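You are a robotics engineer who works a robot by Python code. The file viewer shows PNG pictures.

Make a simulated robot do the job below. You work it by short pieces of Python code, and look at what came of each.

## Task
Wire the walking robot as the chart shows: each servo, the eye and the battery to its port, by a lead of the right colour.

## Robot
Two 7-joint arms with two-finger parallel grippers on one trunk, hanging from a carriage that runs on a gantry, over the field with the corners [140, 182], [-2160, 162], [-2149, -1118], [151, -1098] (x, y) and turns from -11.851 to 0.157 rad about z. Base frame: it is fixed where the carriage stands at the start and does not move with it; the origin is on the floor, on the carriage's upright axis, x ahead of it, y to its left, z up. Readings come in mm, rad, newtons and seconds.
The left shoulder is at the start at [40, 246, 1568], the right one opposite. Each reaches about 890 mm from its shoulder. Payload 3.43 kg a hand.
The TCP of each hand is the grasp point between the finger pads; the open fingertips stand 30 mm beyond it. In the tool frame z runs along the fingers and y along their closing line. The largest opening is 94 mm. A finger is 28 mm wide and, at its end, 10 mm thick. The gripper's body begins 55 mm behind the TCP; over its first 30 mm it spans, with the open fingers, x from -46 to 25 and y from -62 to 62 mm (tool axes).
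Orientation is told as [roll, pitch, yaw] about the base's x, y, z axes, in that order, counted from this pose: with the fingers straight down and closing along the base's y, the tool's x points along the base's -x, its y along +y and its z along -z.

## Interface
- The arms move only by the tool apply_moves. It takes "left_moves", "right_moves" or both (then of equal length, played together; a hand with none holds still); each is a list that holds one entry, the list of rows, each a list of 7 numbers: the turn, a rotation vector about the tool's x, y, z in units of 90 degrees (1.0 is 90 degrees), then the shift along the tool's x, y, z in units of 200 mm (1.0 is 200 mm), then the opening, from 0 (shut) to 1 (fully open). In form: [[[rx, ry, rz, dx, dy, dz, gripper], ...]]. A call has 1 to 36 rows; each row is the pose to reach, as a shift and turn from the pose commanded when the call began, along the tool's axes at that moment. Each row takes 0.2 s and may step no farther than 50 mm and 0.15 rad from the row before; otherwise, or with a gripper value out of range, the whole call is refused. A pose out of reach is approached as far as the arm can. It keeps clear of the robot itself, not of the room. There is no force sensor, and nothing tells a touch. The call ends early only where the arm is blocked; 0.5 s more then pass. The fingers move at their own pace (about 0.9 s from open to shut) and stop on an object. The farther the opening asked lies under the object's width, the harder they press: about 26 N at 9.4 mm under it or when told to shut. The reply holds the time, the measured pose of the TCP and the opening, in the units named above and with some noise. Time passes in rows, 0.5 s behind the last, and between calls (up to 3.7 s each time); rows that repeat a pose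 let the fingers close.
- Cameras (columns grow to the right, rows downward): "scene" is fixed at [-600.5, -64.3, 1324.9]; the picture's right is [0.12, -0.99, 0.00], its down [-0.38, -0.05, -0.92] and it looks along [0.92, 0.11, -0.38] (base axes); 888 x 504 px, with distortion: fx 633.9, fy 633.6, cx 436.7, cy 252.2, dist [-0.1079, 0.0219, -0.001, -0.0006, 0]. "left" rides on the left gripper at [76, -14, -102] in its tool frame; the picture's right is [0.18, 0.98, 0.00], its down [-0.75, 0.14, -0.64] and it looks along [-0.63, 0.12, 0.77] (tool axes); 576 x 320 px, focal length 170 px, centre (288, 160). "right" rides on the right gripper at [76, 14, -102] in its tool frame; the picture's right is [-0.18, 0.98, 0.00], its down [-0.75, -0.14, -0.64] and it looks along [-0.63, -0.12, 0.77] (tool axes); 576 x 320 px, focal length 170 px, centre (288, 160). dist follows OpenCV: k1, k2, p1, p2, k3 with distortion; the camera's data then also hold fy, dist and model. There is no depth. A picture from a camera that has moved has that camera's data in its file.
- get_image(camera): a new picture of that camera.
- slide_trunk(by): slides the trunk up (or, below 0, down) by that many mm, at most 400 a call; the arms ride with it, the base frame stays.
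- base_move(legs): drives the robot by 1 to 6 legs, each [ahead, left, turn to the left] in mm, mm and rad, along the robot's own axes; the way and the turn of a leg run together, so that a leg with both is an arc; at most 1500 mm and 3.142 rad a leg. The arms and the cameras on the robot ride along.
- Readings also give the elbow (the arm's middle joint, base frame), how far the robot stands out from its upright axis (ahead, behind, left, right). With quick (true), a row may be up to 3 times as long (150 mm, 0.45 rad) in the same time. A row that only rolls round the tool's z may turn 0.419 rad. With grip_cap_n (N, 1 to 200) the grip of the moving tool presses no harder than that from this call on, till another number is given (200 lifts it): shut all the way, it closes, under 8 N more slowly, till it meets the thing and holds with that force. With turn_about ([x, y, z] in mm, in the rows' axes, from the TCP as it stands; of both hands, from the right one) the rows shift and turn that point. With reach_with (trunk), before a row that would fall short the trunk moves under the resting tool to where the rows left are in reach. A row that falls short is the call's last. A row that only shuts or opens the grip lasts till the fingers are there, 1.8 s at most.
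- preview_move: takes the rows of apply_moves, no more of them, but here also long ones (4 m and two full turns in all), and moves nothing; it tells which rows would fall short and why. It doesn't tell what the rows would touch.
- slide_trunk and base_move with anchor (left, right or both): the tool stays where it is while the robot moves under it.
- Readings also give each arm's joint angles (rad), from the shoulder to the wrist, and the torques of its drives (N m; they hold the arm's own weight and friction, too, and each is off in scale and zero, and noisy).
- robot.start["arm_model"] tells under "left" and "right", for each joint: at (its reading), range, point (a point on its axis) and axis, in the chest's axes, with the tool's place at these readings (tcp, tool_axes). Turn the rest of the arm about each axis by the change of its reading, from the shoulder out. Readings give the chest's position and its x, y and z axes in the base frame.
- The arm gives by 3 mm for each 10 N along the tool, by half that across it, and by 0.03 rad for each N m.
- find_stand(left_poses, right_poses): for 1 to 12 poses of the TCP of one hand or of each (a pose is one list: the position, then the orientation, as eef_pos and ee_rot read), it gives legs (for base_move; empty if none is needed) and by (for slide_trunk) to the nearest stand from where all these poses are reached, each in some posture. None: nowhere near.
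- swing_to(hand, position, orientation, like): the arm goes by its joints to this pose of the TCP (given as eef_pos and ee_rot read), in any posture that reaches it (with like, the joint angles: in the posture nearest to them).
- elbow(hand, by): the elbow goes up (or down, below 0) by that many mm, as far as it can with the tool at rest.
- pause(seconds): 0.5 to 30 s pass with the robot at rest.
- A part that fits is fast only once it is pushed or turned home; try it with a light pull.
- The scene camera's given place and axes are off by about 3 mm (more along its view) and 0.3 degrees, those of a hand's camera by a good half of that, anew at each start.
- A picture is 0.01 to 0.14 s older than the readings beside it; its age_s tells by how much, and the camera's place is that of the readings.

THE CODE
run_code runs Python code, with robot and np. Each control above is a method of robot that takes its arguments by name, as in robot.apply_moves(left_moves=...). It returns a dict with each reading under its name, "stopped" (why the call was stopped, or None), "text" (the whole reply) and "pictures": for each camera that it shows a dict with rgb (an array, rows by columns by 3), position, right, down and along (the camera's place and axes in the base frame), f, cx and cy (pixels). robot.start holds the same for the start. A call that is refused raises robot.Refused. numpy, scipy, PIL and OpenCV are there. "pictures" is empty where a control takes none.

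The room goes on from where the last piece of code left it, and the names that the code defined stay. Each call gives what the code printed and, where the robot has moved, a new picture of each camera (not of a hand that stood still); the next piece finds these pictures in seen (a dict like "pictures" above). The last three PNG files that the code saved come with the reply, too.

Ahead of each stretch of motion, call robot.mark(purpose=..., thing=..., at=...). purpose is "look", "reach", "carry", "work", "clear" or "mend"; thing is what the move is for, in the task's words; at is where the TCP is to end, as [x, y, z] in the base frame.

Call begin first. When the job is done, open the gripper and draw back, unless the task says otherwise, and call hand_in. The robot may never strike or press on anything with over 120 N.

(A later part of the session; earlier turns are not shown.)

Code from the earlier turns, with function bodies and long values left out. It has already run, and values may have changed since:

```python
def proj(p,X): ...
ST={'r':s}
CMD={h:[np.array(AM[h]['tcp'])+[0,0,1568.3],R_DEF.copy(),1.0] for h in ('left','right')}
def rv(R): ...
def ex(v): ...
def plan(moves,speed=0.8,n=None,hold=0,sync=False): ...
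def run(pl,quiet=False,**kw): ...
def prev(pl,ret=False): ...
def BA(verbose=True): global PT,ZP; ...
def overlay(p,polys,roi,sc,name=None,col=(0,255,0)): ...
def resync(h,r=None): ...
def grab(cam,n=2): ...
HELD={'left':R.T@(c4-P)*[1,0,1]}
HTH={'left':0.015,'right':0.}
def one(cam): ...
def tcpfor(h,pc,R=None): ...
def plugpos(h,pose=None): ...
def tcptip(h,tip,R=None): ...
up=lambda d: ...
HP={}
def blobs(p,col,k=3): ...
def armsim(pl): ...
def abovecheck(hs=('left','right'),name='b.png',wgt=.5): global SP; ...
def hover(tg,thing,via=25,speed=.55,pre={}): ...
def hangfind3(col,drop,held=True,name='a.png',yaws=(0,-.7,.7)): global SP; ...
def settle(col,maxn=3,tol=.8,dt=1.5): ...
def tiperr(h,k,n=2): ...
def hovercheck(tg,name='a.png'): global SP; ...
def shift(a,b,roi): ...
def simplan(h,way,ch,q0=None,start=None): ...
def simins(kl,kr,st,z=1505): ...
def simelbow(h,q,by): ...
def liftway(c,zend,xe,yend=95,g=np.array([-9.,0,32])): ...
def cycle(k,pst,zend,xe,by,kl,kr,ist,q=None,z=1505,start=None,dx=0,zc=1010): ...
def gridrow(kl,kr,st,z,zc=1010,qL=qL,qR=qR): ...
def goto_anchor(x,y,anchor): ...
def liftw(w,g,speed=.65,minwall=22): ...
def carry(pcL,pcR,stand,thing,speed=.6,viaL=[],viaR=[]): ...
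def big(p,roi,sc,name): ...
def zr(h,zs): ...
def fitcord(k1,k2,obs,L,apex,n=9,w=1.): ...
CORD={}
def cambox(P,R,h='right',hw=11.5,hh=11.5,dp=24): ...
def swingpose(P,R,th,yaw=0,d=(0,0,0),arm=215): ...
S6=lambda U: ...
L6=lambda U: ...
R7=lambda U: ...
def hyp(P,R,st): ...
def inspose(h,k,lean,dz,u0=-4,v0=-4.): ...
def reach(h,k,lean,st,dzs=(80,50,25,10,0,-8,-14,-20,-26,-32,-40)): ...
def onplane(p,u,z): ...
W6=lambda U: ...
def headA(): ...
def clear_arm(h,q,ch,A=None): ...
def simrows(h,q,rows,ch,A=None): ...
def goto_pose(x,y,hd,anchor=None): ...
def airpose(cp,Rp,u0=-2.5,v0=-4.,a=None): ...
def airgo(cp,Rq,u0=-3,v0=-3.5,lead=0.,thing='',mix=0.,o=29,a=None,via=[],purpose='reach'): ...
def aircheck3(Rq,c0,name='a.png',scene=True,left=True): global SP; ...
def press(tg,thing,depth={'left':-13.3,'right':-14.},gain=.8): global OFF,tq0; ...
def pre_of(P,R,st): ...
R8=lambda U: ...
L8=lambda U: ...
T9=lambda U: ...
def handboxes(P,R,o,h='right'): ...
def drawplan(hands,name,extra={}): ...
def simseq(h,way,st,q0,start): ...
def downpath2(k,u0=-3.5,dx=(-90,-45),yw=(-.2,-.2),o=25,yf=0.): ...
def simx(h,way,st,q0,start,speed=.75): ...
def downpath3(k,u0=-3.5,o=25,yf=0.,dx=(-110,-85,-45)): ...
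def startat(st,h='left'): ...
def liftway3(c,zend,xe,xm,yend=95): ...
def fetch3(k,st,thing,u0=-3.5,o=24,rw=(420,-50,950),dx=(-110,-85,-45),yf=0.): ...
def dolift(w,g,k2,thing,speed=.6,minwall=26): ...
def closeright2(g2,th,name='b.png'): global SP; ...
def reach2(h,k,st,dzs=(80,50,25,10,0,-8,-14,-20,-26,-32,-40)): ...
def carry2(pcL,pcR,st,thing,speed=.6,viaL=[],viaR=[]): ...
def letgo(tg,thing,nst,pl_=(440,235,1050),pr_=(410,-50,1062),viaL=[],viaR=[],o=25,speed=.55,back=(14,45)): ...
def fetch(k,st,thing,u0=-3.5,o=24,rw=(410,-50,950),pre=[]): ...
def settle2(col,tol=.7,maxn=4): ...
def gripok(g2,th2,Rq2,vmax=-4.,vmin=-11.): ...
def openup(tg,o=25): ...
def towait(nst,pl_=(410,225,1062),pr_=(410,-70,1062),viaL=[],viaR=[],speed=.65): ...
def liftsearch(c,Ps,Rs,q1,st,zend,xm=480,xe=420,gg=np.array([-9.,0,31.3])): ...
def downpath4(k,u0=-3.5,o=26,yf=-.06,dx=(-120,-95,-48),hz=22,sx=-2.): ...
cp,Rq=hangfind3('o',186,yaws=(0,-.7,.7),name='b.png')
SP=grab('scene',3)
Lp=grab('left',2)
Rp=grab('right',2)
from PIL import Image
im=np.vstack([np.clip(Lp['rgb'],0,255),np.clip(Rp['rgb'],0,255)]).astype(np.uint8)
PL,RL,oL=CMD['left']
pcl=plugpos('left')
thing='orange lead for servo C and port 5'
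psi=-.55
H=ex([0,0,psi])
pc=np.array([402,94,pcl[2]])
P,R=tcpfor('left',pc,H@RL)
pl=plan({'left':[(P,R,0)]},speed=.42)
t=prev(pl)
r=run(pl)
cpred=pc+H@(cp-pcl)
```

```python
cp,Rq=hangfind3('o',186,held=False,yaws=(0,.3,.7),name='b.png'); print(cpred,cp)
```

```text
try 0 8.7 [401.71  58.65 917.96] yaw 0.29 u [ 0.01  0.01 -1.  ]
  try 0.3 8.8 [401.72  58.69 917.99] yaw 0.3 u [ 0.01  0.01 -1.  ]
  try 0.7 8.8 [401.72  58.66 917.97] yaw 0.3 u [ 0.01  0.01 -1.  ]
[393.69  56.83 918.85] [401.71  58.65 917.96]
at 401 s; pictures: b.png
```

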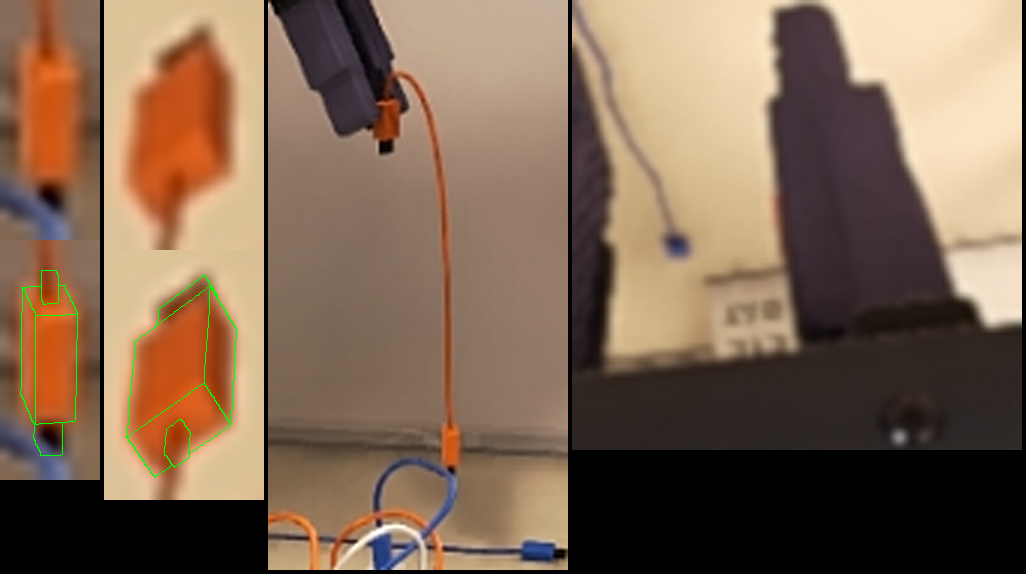

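```python
cp1,Rq1=hangfind3('o',186,held=False,yaws=(.3,),name='b.png'); print(cp1-cp, ST['r']['t'])
Pa,Ra=airpose(cp1,Rq1,-3.8,-5)
pr=plan({'right':[(Pa+Rq1[:,2]*30+up(2),Ra,31),(Pa+Rq1[:,2]*8,Ra,29),(Pa,Ra,29)]},speed=.5)
qr,clr,wr,ptr=simrows('right',np.array(ST['r']['right_joint angles']),pr['right'],ST['r']['chest position']); print(qr[-1],clr,wr,prev(pr))
```

```text
try 0.3 8.9 [401.73  58.7  918.01] yaw 0.3 u [ 0.01  0.01 -1.  ]
[0.02 0.04 0.05] 399.9
[ 0.93  0.02 -1.61  1.21 -0.87 -0.18  0.67] {'table': 197, 'wallx': 112, 'wally': 570, 'sill': 76, 'walker': 179, 'chart': 431} 1.2187138469892108e-05 every row is in reach
at 401 s; pictures: scene, b.png
```

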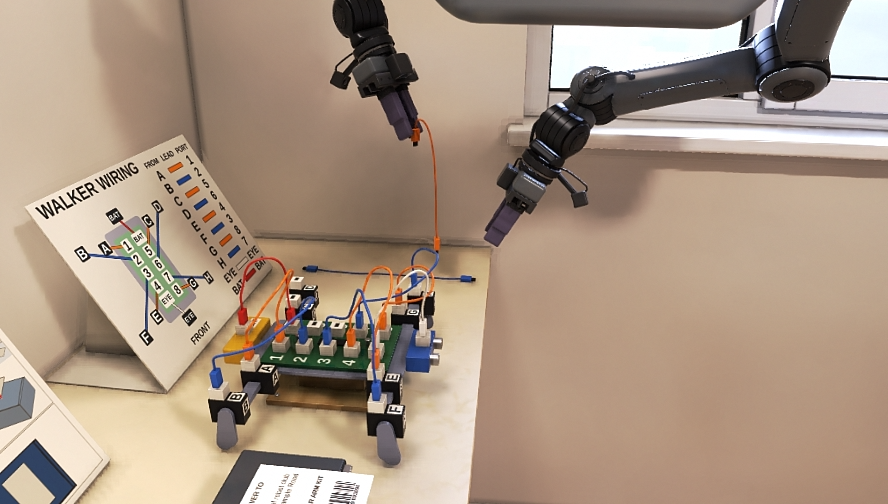

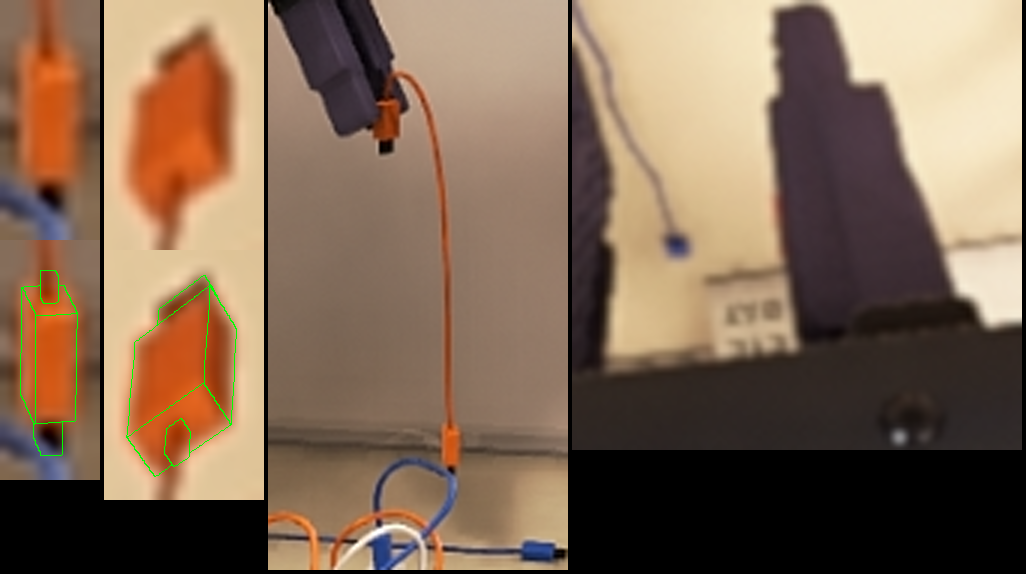

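```python
cp,Rq=airgo(cp1,Rq1,u0=-3.8,v0=-5,lead=.3,thing=thing)
cp,Rq2,g2,th2=aircheck3(Rq,cp)
ok=gripok(g2,th2,Rq2); print(ok)
if ok: closeright2(g2,th2)
```

```text
{'right': {'table': 87, 'wallx': 135, 'wally': 511, 'sill': 77, 'walker': 101, 'chart': 326}} {'right': ([0.93, 0.01, -1.61, 1.21, -0.87, -0.18, 0.67], [356.0, -348.0, 1253.0], 175)} every row is in reach
right [409.3  39.6 940.1] err [ 2.28 -1.43 -0.52] rot err [2. 2. 1.] open 29.3 q [0.925, 0.014, -1.599, 1.203, -0.881, -0.187, 0.658] el [355.7, -347.0, 1251.4]
t 403.5 chest [44.2, -128.9, 1456.3] stopped None
[np.float64(10.4), np.float64(10.4), np.float64(10.4)]
plug [399.61  58.77 918.32   0.     0.02  -0.01] g [-5.77  4.02 30.04] u0 -4.2 v0 -3.6 th 0.002 rot off (plug axes) [ 0.    0.02 -0.01] [0.05 0.1  0.08 0.01 0.01 0.  ]
False
at 404 s; pictures: scene, right, a.png
```

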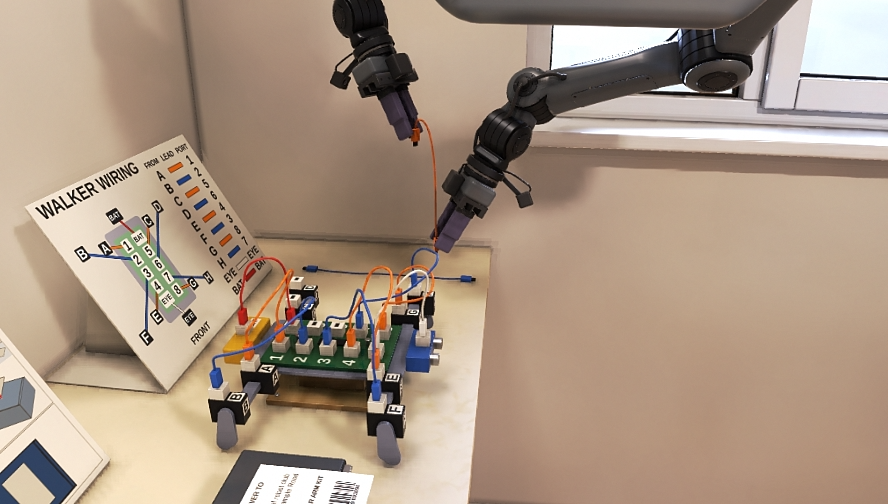

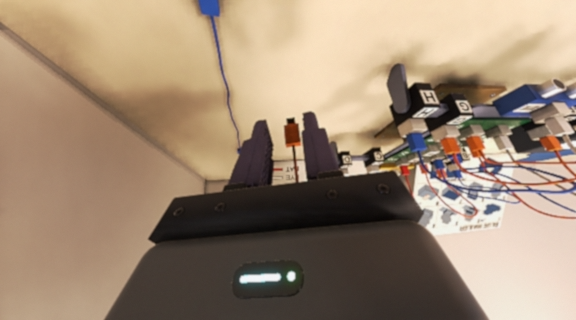

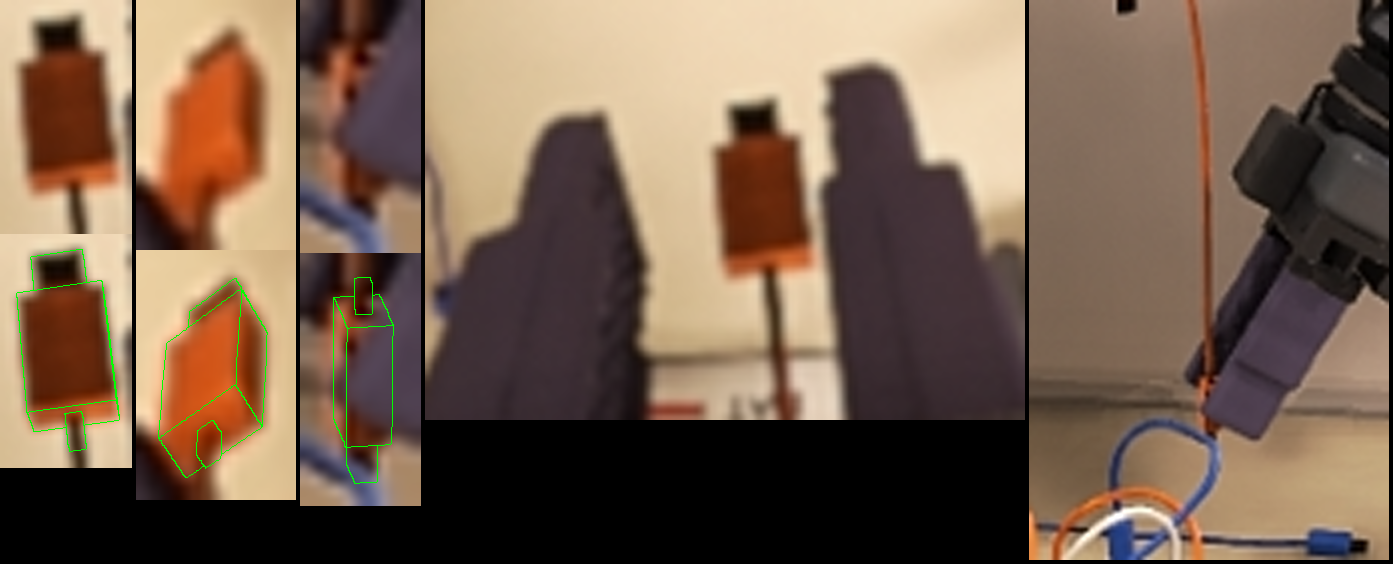

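```python
Pm,Rm=HP['right']['tp']; Pn,Rn=airpose(cp,Rq2,-4.0,-5.3); d=Pn-Pm; print(d, Rm.T@d, rv(Rn@Rm.T))
P0,R0,o0=CMD['right']
pl={'right':[(P0+d*.6,R0,o0),(P0+d,R0,o0)]}; print(prev(pl))
robot.mark(purpose='reach',thing=thing,at=(P0+d).tolist()); r=run(pl)
cp,Rq2,g2,th2=aircheck3(Rq2,cp)
ok=gripok(g2,th2,Rq2); print(ok)
if ok: closeright2(g2,th2)
```

```text
[-4.54  0.54 -0.13] [-1.55  4.18  1.02] [-0.    0.01 -0.02]
every row is in reach
right [403.5  41.  939.8] err [ 1.02 -0.57 -0.7 ] rot err [2. 2. 1.] open 29.3 q [0.92, 0.017, -1.6, 1.218, -0.881, -0.199, 0.665] el [354.6, -347.7, 1249.6]
t 404.3 chest [44.2, -128.9, 1456.3] stopped None
[np.float64(10.5), np.float64(10.5), np.float64(10.5)]
plug [399.26  58.11 918.21  -0.02   0.03  -0.  ] g [-3.26 -0.26 28.49] u0 -3.9 v0 -6.5 th -0.014 rot off (plug axes) [ 0.    0.05 -0.01] [0.04 0.09 0.07 0.01 0.01 0.  ]
True
opening 13.0
right held [-3.64  0.07 28.55] th -0.016 tip [ 4.72  0.07 43.57] sd [0.18 0.12 0.16 0.02] 12.4
right held [-3.68  0.15 28.5 ] th -0.014 tip [ 4.71  0.15 43.51] sd [0.17 0.12 0.16 0.02] 12.4
right held [-3.67  0.15 28.51] th -0.015 tip [ 4.71  0.15 43.53] sd [0.17 0.11 0.15 0.01] 12.4
right held [-3.67  0.14 28.51] th -0.017 tip [ 4.68  0.14 43.55] sd [0.18 0.12 0.16 0.02] 12.4
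u0 -3.7 v0 -6.1
at 405 s; pictures: scene, right, a.png, b.png
```

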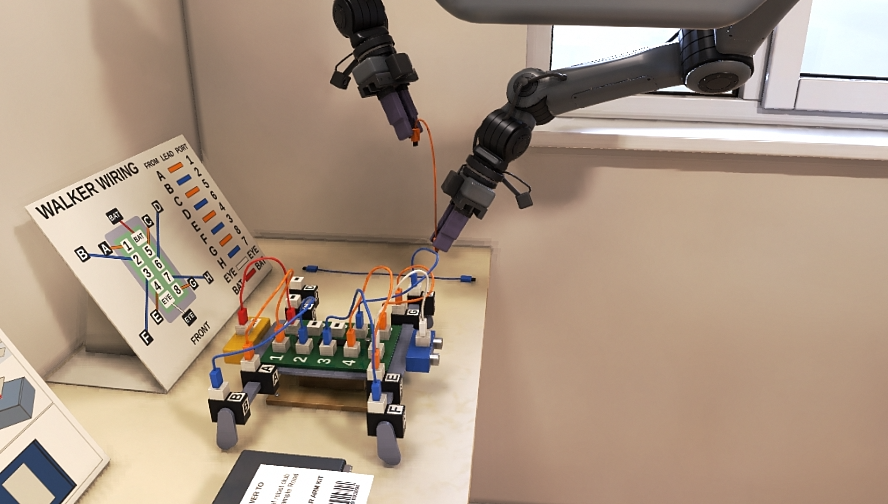

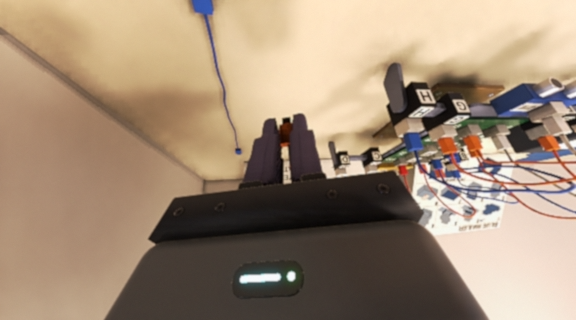

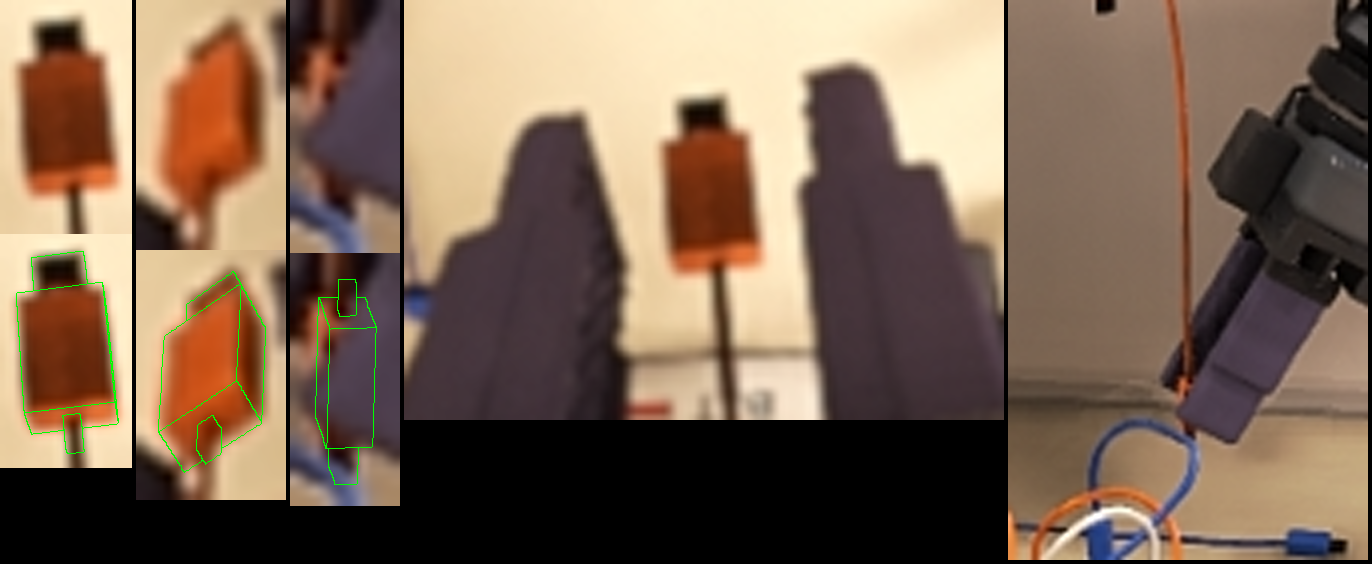

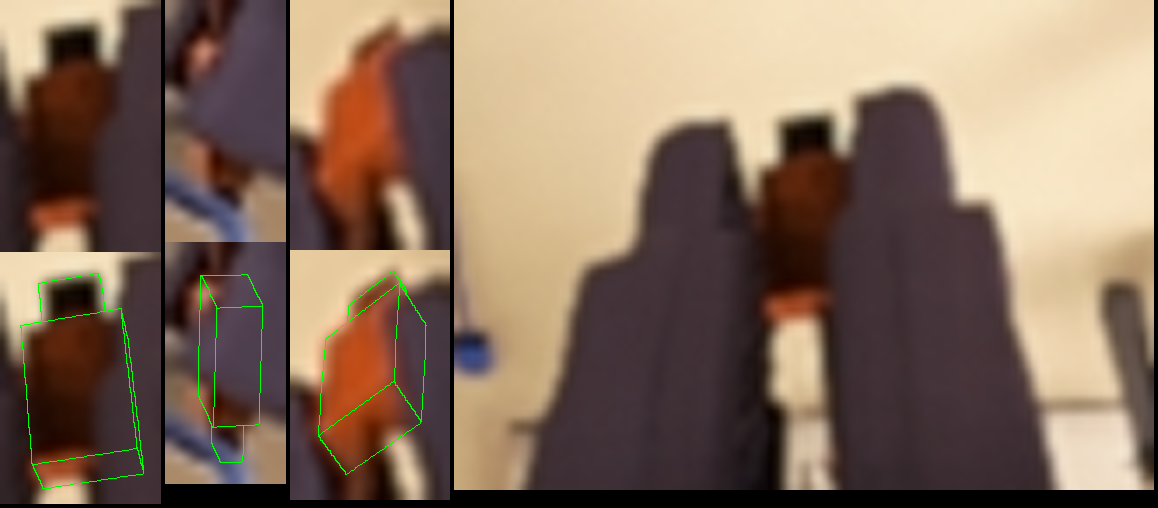

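```python
print(ST['r']['chest position'])
for st in ((-100,-98,.145),(-130,-98,.145),(-160,-98,.145),(-190,-98,.145),(-130,-98,0.),(-160,-98,0.)):
    print(st,reach2('left','C',st),reach2('right','5',st))
```

```text
[44.2, -128.9, 1456.3]
(-100, -98, 0.145) ok ok
(-130, -98, 0.145) ok ok
(-160, -98, 0.145) ok ok
(-190, -98, 0.145) ok ok
(-130, -98, 0.0) ok ok
(-160, -98, 0.0) ok ok
at 405 s; pictures: scene
```

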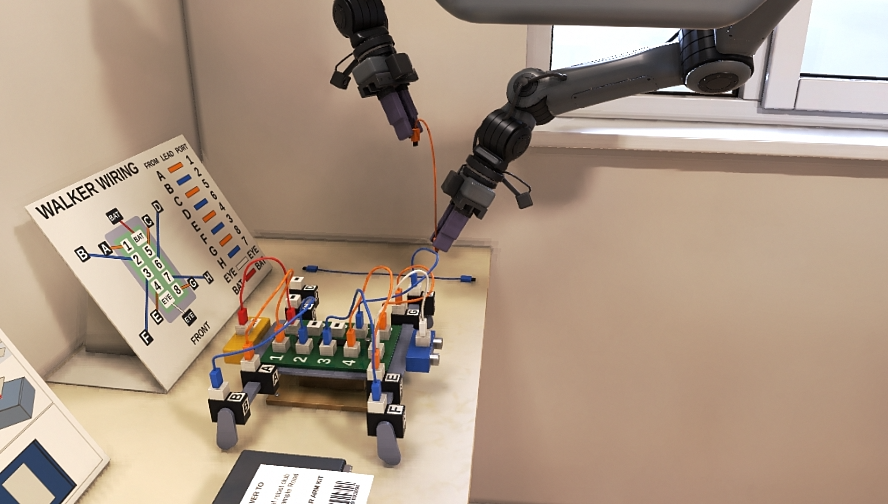

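```python
print(CORD.keys())
hands=[(*tcptip('left',PT['C']+up(-8)),13,'left'),(*tcptip('right',PT['5']+up(-8)),13,'right')]
drawplan(hands,'a.png')
SP=grab('scene',3)
Image.fromarray(overlay(SP,[],(200,220,480,430),6)).save('s.png') if False else big(SP,(200,220,480,430),6,'s.png')
for k,C_ in CORD.items(): print(k,C_[::20].round().tolist())
```

```text
dict_keys(['E', 'A', 'F', 'W', 'G', 'H'])
E [[83.0, 130.0, 921.0], [82.0, 124.0, 948.0], [87.0, 110.0, 973.0], [85.0, 99.0, 1002.0], [77.0, 76.0, 1014.0], [52.0, 67.0, 1004.0], [36.0, 75.0, 981.0], [25.0, 84.0, 956.0]]
A [[23.0, 244.0, 929.0], [19.0, 237.0, 955.0], [22.0, 220.0, 978.0], [31.0, 204.0, 1000.0], [57.0, 198.0, 1011.0], [80.0, 201.0, 999.0], [85.0, 216.0, 974.0], [83.0, 227.0, 948.0]]
F [[83.0, 162.0, 921.0], [76.0, 146.0, 946.0], [55.0, 124.0, 959.0], [40.0, 112.0, 989.0], [17.0, 104.0, 1013.0], [-13.0, 86.0, 1019.0], [-33.0, 75.0, 998.0], [-39.0, 74.0, 962.0]]
W [[83.0, 99.0, 921.0], [81.0, 95.0, 945.0], [84.0, 82.0, 966.0], [85.0, 69.0, 987.0], [90.0, 54.0, 1004.0], [99.0, 35.0, 998.0], [104.0, 35.0, 973.0], [106.0, 41.0, 951.0]]
G [[131.0, 99.0, 921.0], [125.0, 92.0, 944.0], [111.0, 69.0, 950.0], [109.0, 41.0, 960.0], [132.0, 30.0, 973.0], [159.0, 42.0, 977.0], [175.0, 65.0, 973.0], [185.0, 85.0, 955.0]]
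H [[131.0, 131.0, 921.0], [125.0, 106.0, 949.0], [136.0, 59.0, 959.0], [145.0, 60.0, 994.0], [160.0, 32.0, 1007.0], [170.0, 36.0, 978.0], [212.0, 44.0, 983.0], [242.0, 68.0, 967.0]]
at 405 s; pictures: a.png, s.png
```

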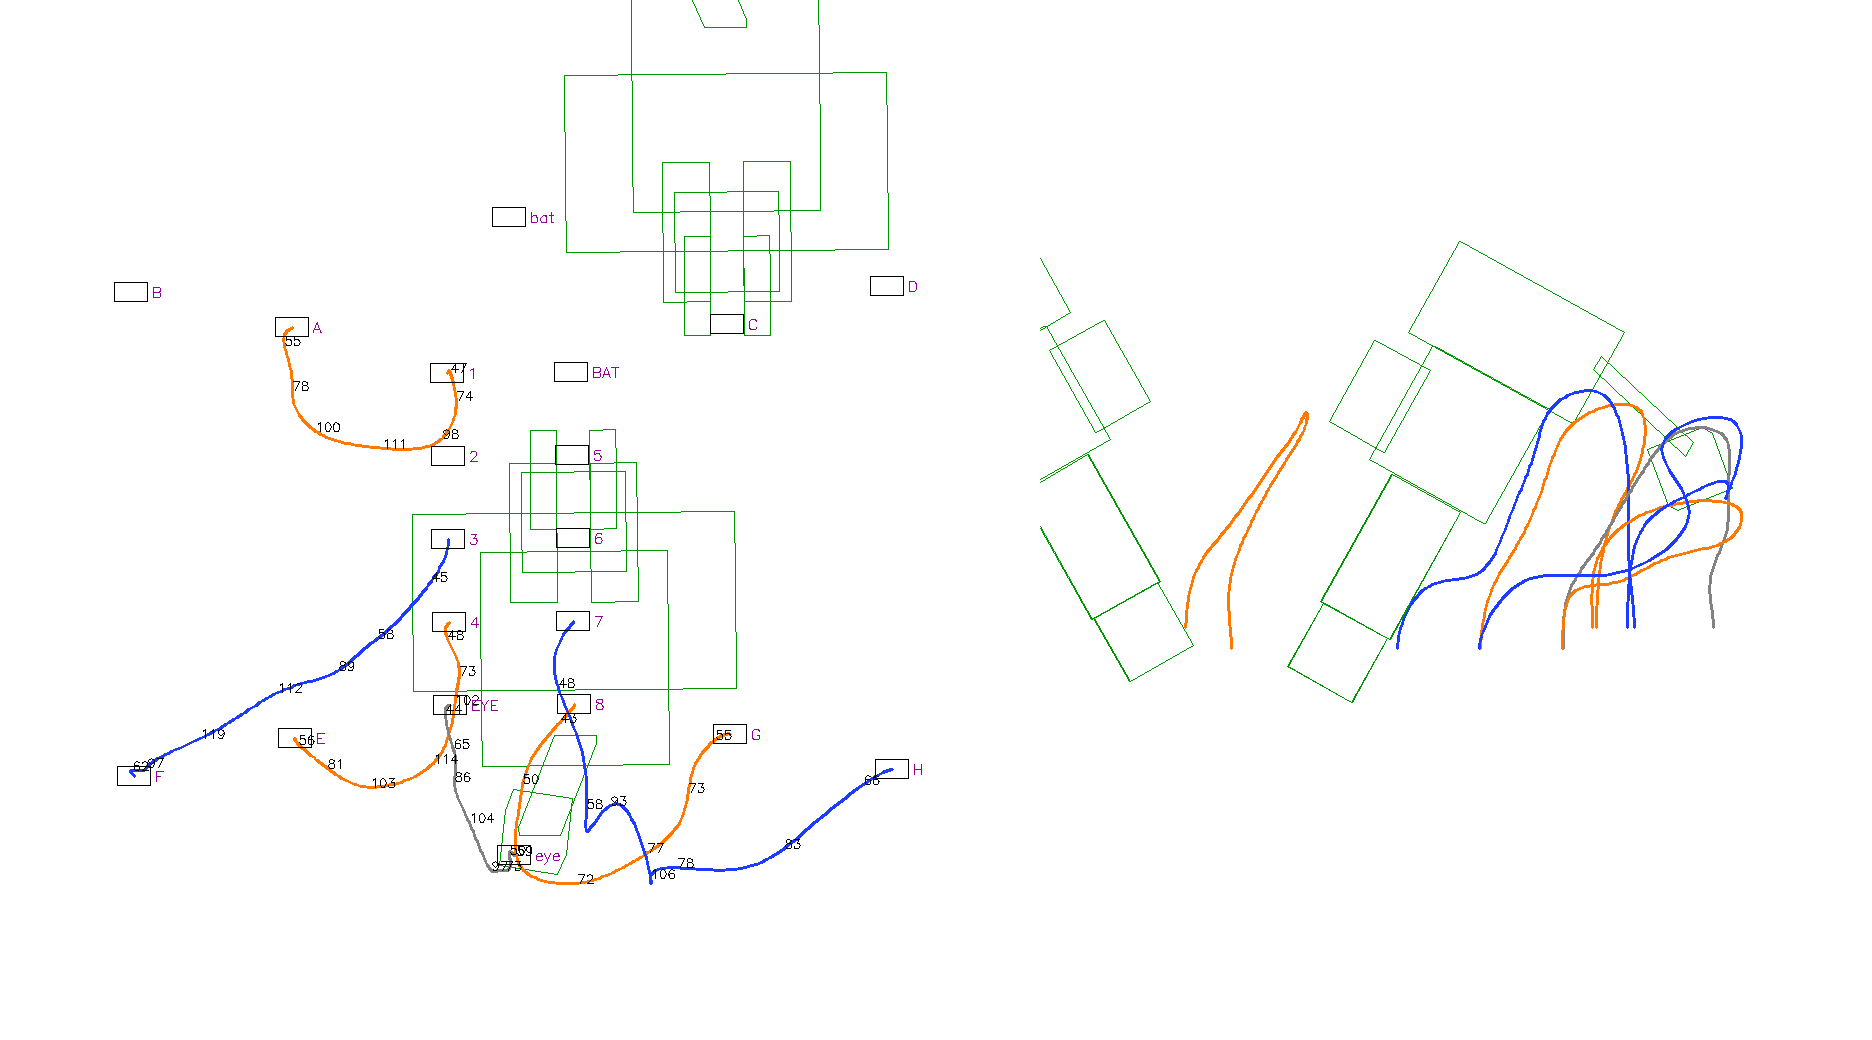

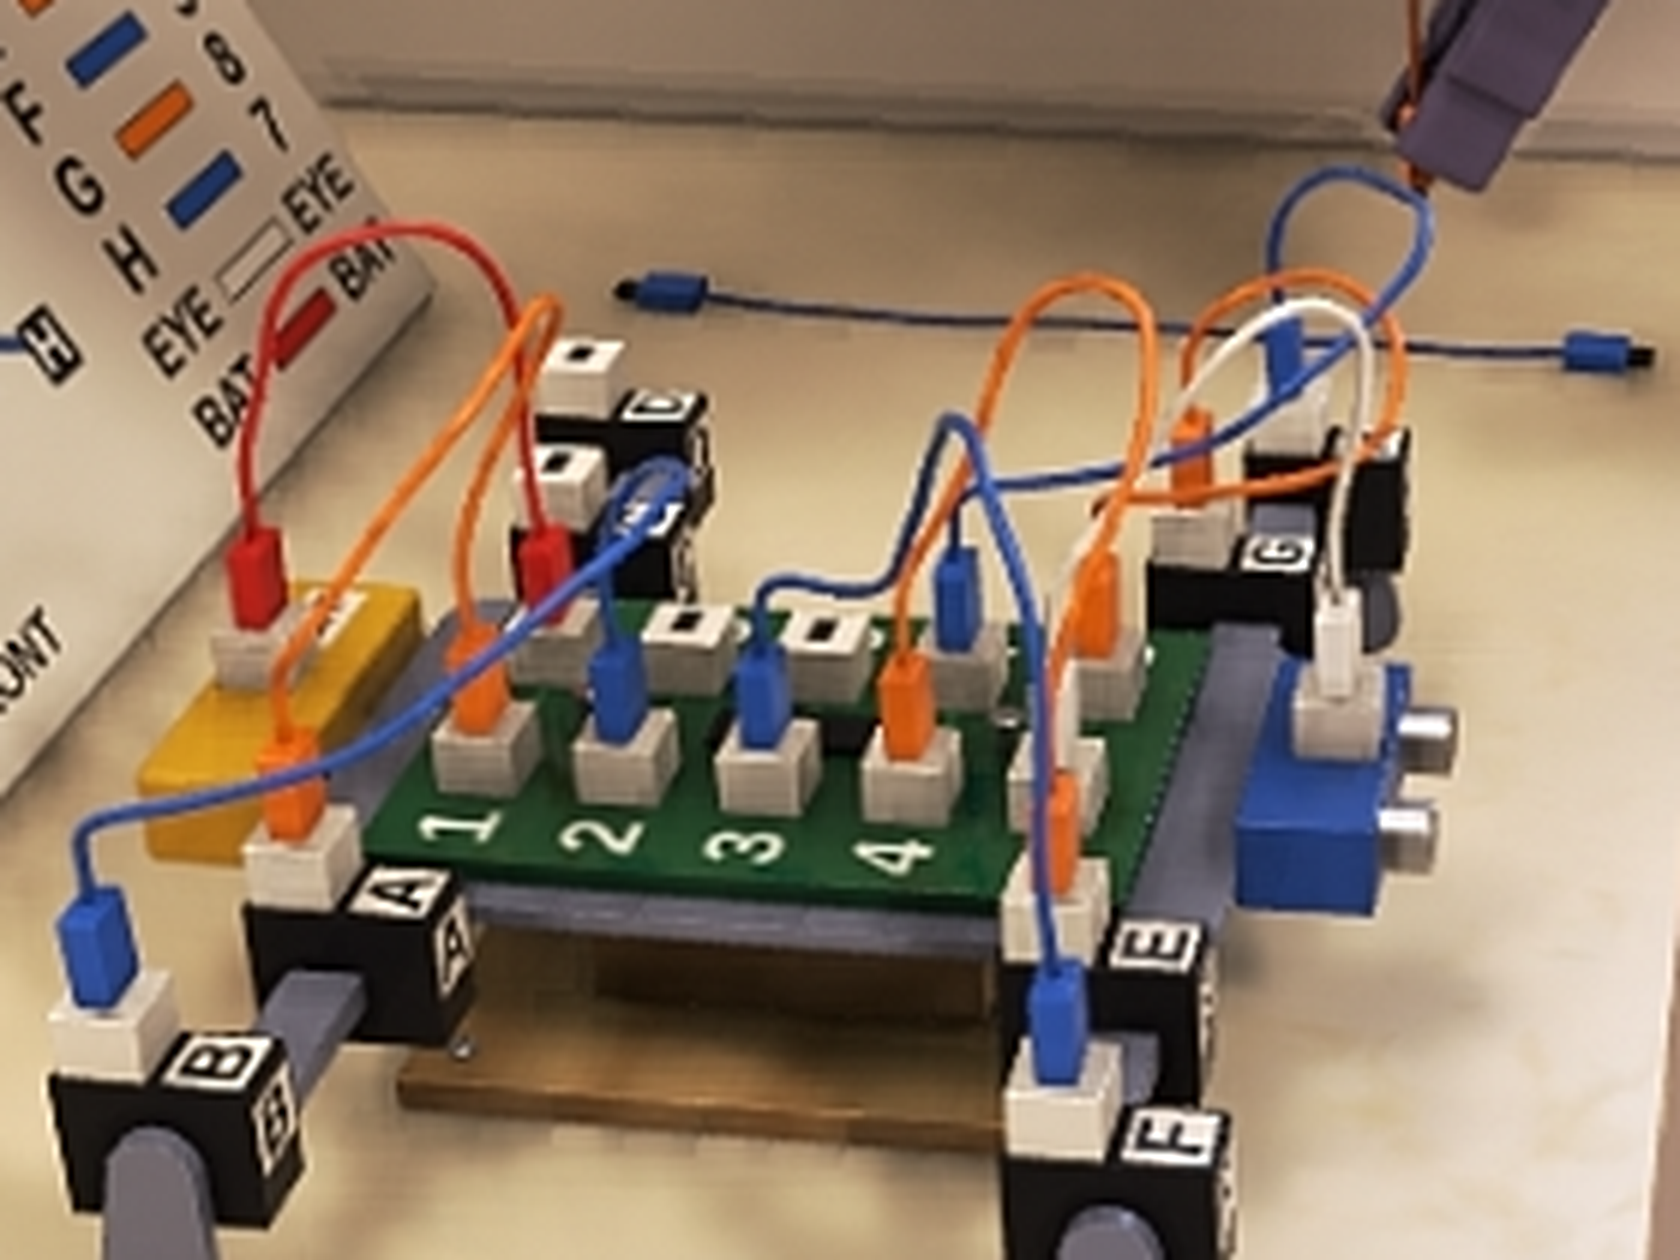

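```python
st=(-140,-98,.145)
r=carry2((192,243,1000),(140,190,1000),st,thing)
abovecheck(name='a.png',wgt=.4)
print(HELD,HTH)
```

```text
{'left': {'table': 170, 'wallx': 117, 'wally': 254, 'sill': 200, 'walker': 159, 'chart': 161}, 'right': {'table': 91, 'wallx': 149, 'wally': 457, 'sill': 100, 'walker': 103, 'chart': 311}} {'left': ([0.92, 1.22, -1.39, 1.78, -1.02, 0.2, 0.34], [203.0, 425.0, 1372.0], 188), 'right': ([0.87, -0.06, -1.48, 1.49, -0.98, -0.65, 1.26], [344.0, -322.0, 1242.0], 173)} {'left': {'table': 280, 'wallx': 109, 'wally': 88, 'sill': 263, 'walker': 238, 'chart': 211}, 'right': {'table': 200, 'wallx': 125, 'wally': 511, 'sill': 89, 'walker': 176, 'chart': 417}} every row is in reach
left [ 422.5  184.8 1022.2] err [-1.78  0.6  -0.71] rot err [ 4.  2. -2.] open 13.0 q [1.005, 1.225, -1.484, 1.791, -0.99, 0.211, 0.356] el [204.2, 427.8, 1376.4]
right [ 358.4   99.5 1023.8] err [-1.58 -0.14  0.69] rot err [ 1. -3.  1.] open 12.9 q [0.876, -0.061, -1.484, 1.501, -0.991, -0.656, 1.272] el [346.3, -323.8, 1237.9]
t 407.2 chest [43.8, -129.4, 1453.1] stopped None
left [ 190.8  266.5 1022.5] err [-2.37 -0.29  0.29] rot err [ 2.  2. -3.] open 13.0 q [1.005, 1.223, -1.484, 1.791, -0.991, 0.211, 0.356] el [-56.3, 473.4, 1377.8]
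right [ 140.   174.6 1022.5] err [-1.48  0.62  0.09] rot err [ 2. -2.  1.] open 12.9 q [0.876, -0.061, -1.484, 1.499, -0.991, -0.654, 1.271] el [188.3, -245.5, 1239.6]
t 409.0 chest [-139.1, -97.5, 1452.4] stopped None
[[0.9895, 0.1446, -0.0001], [-0.1446, 0.9895, 0.0], [0.0001, 0.0, 1.0]]
left pnp [ 0.63  0.24 -0.23  0.44 -0.15 -0.06] [] ['D', 'C', '5', '6']
left held [-8.18 -0.24 30.62] th -0.039 tip [-0.16 -0.24 45.84] sd [0.14 0.11 0.15 0.01] 12.0
   tip change [-0.26 -0.07 -0.26]
right pnp [ 1.3   0.27  1.05  0.21 -0.58 -0.17] [] ['D', 'C', '5', '6']
right held [-3.63 -0.12 29.03] th -0.01 tip [ 4.82 -0.12 44.02] sd [0.22 0.18 0.26 0.02] 12.4
   tip change [ 0.11 -0.26  0.49]
{'left': array([-8.31, -0.19, 30.93]), 'right': array([-3.65,  0.04, 28.72])} {'left': np.float64(-0.019395353642176823), 'right': np.float64(-0.012960150754092532)}
at 409 s; pictures: scene, right, left, a.png
```

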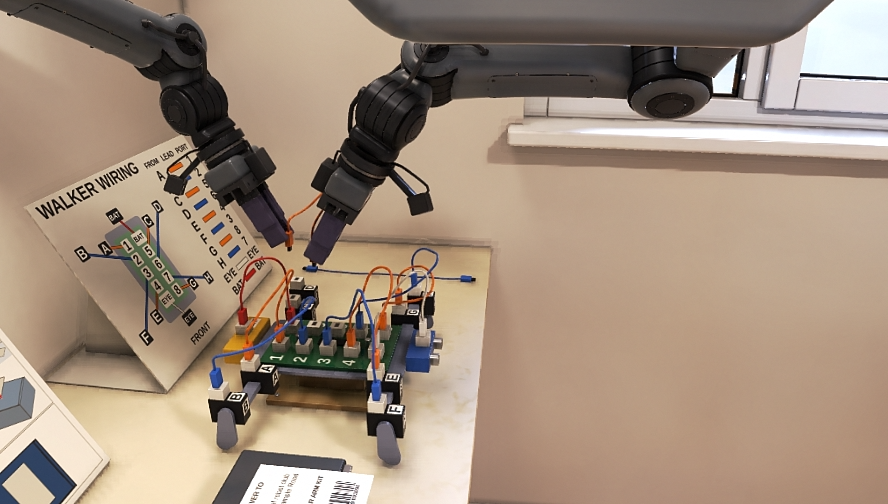

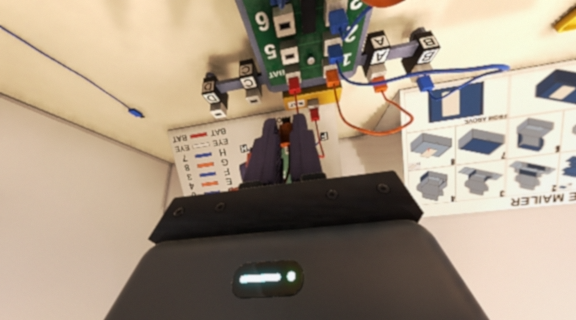

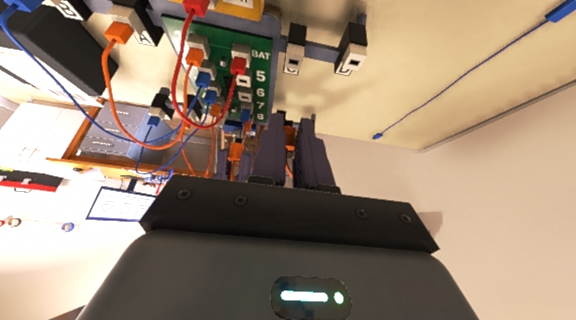

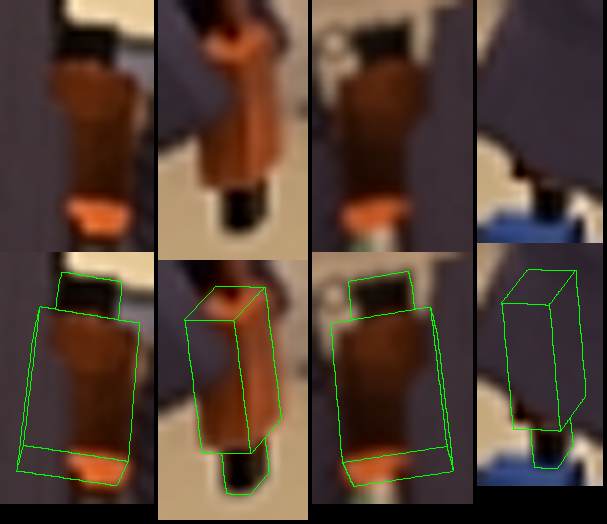

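```python
big(SP,(220,130,420,300),7,'s.png')
def zoomh(p,roi,sc,name):
    a=np.clip(p['rgb'],0,255).astype(np.uint8)[roi[1]:roi[3],roi[0]:roi[2]]; Image.fromarray(a).resize((a.shape[1]*sc,a.shape[0]*sc),Image.BICUBIC).save(name)
zoomh(HP['left'],(140,0,420,200),5,'b.png')
```

```text
at 409 s; pictures: s.png, b.png
```

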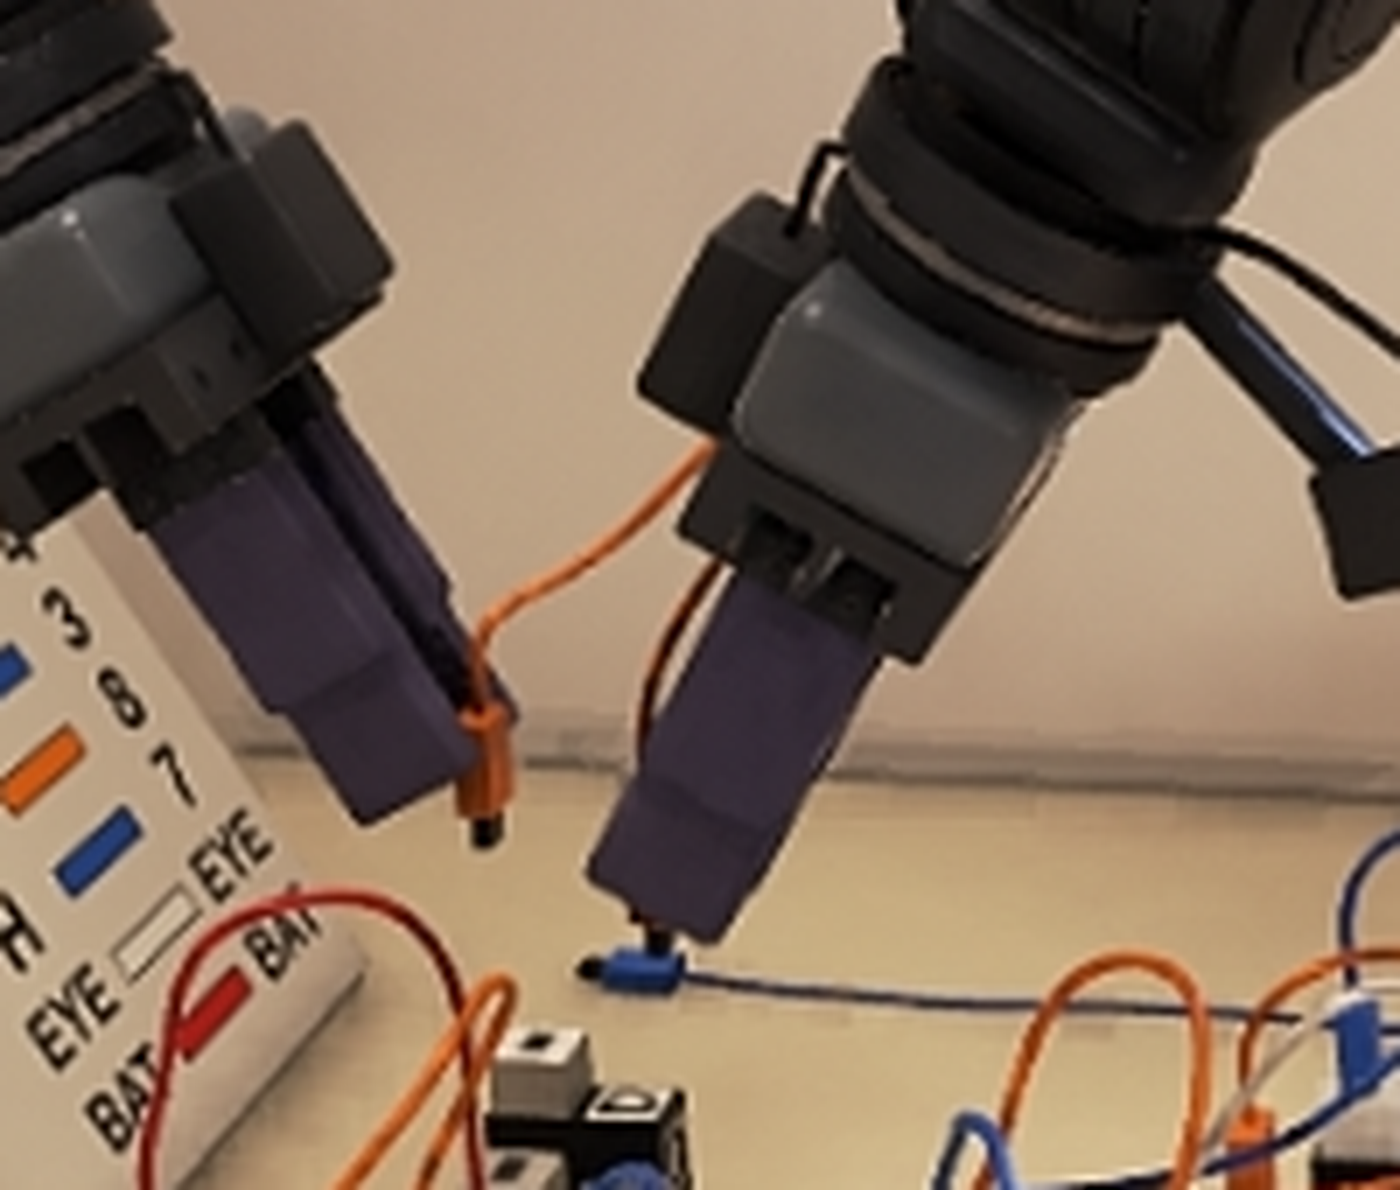

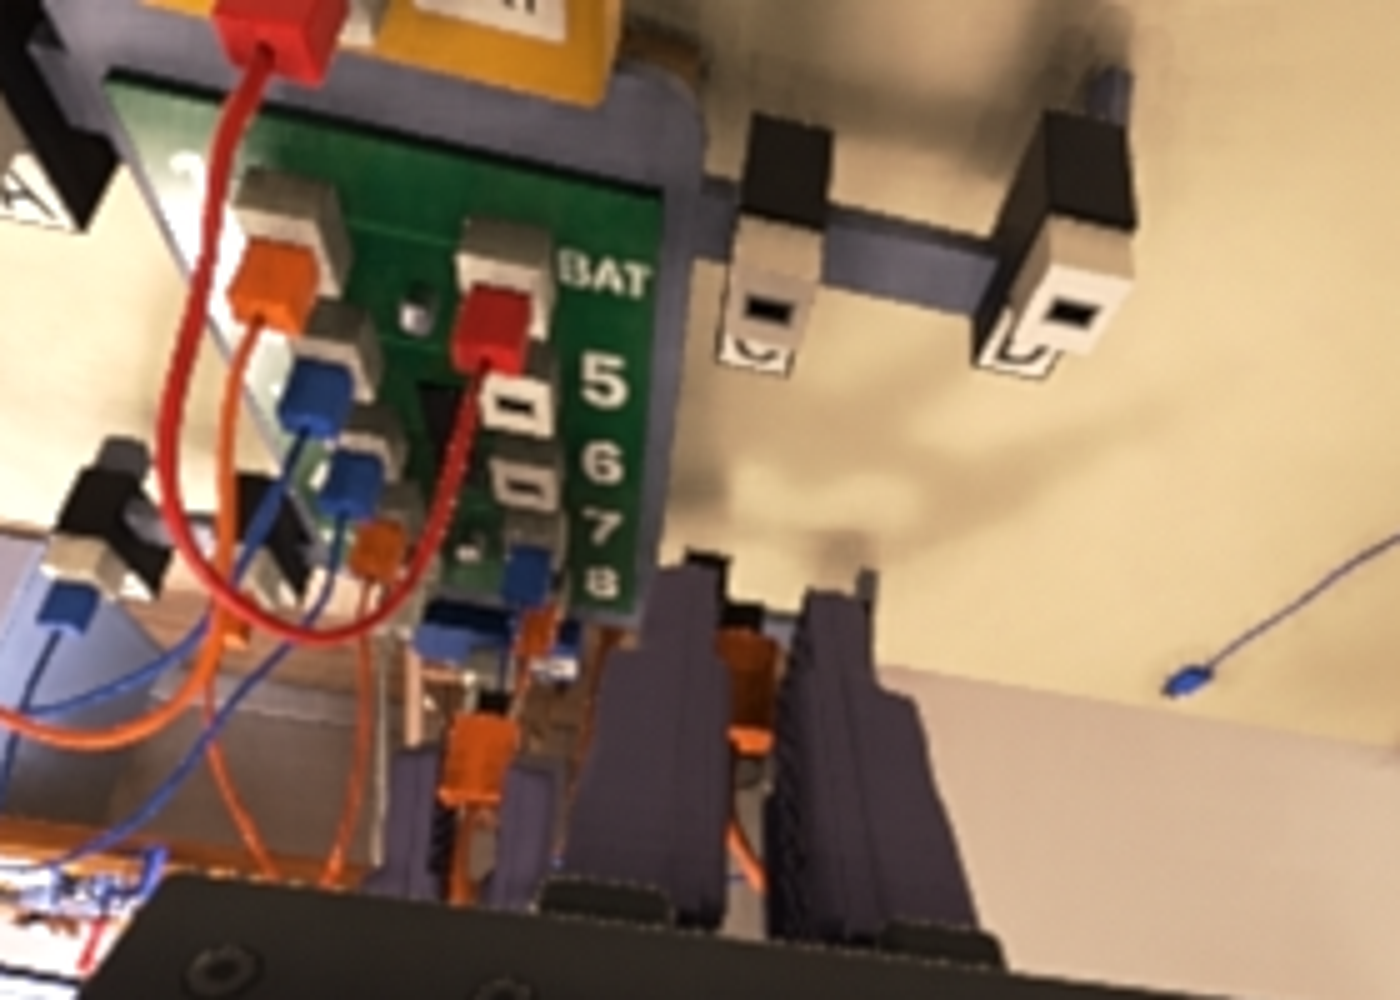

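```python
tg={'left':'C','right':'5'}
es=hover(tg,thing,via=20,speed=.5,pre={'right':[tcptip('right',PT['5']+[7,-2,42])],'left':[tcptip('left',PT['C']+[1,0,40])]})
big(SP,(220,200,480,420),6,'s.png')
```

```text
{'left': ([0.91, 1.13, -1.54, 1.64, -0.87, 0.19, 0.27], [-42.0, 462.0, 1348.0], 188), 'right': ([0.8, -0.08, -1.61, 1.34, -0.75, -0.6, 1.09], [165.0, -243.0, 1218.0], 171)} every row is in reach
left [190.9 266.4 954.9] err [ 1.13 -1.07  0.02] rot err [1. 1. 4.] open 13.0 q [0.904, 1.129, -1.522, 1.641, -0.883, 0.18, 0.276] el [-42.2, 461.6, 1346.8]
right [130.1 176.9 946.6] err [-0.38 -0.66 -0.54] rot err [ 0. -2.  1.] open 12.9 q [0.791, -0.077, -1.599, 1.339, -0.754, -0.611, 1.075] el [161.0, -243.2, 1216.3]
t 411.2 chest [-139.5, -97.5, 1452.4] stopped None
left C tip [ 1.15 -1.17  6.04] ['D', 'C']
right 5 tip [ 0.26 -0.32  6.51] ['D', '5']
at 411 s; pictures: scene, right, left, a.png, s.png
```

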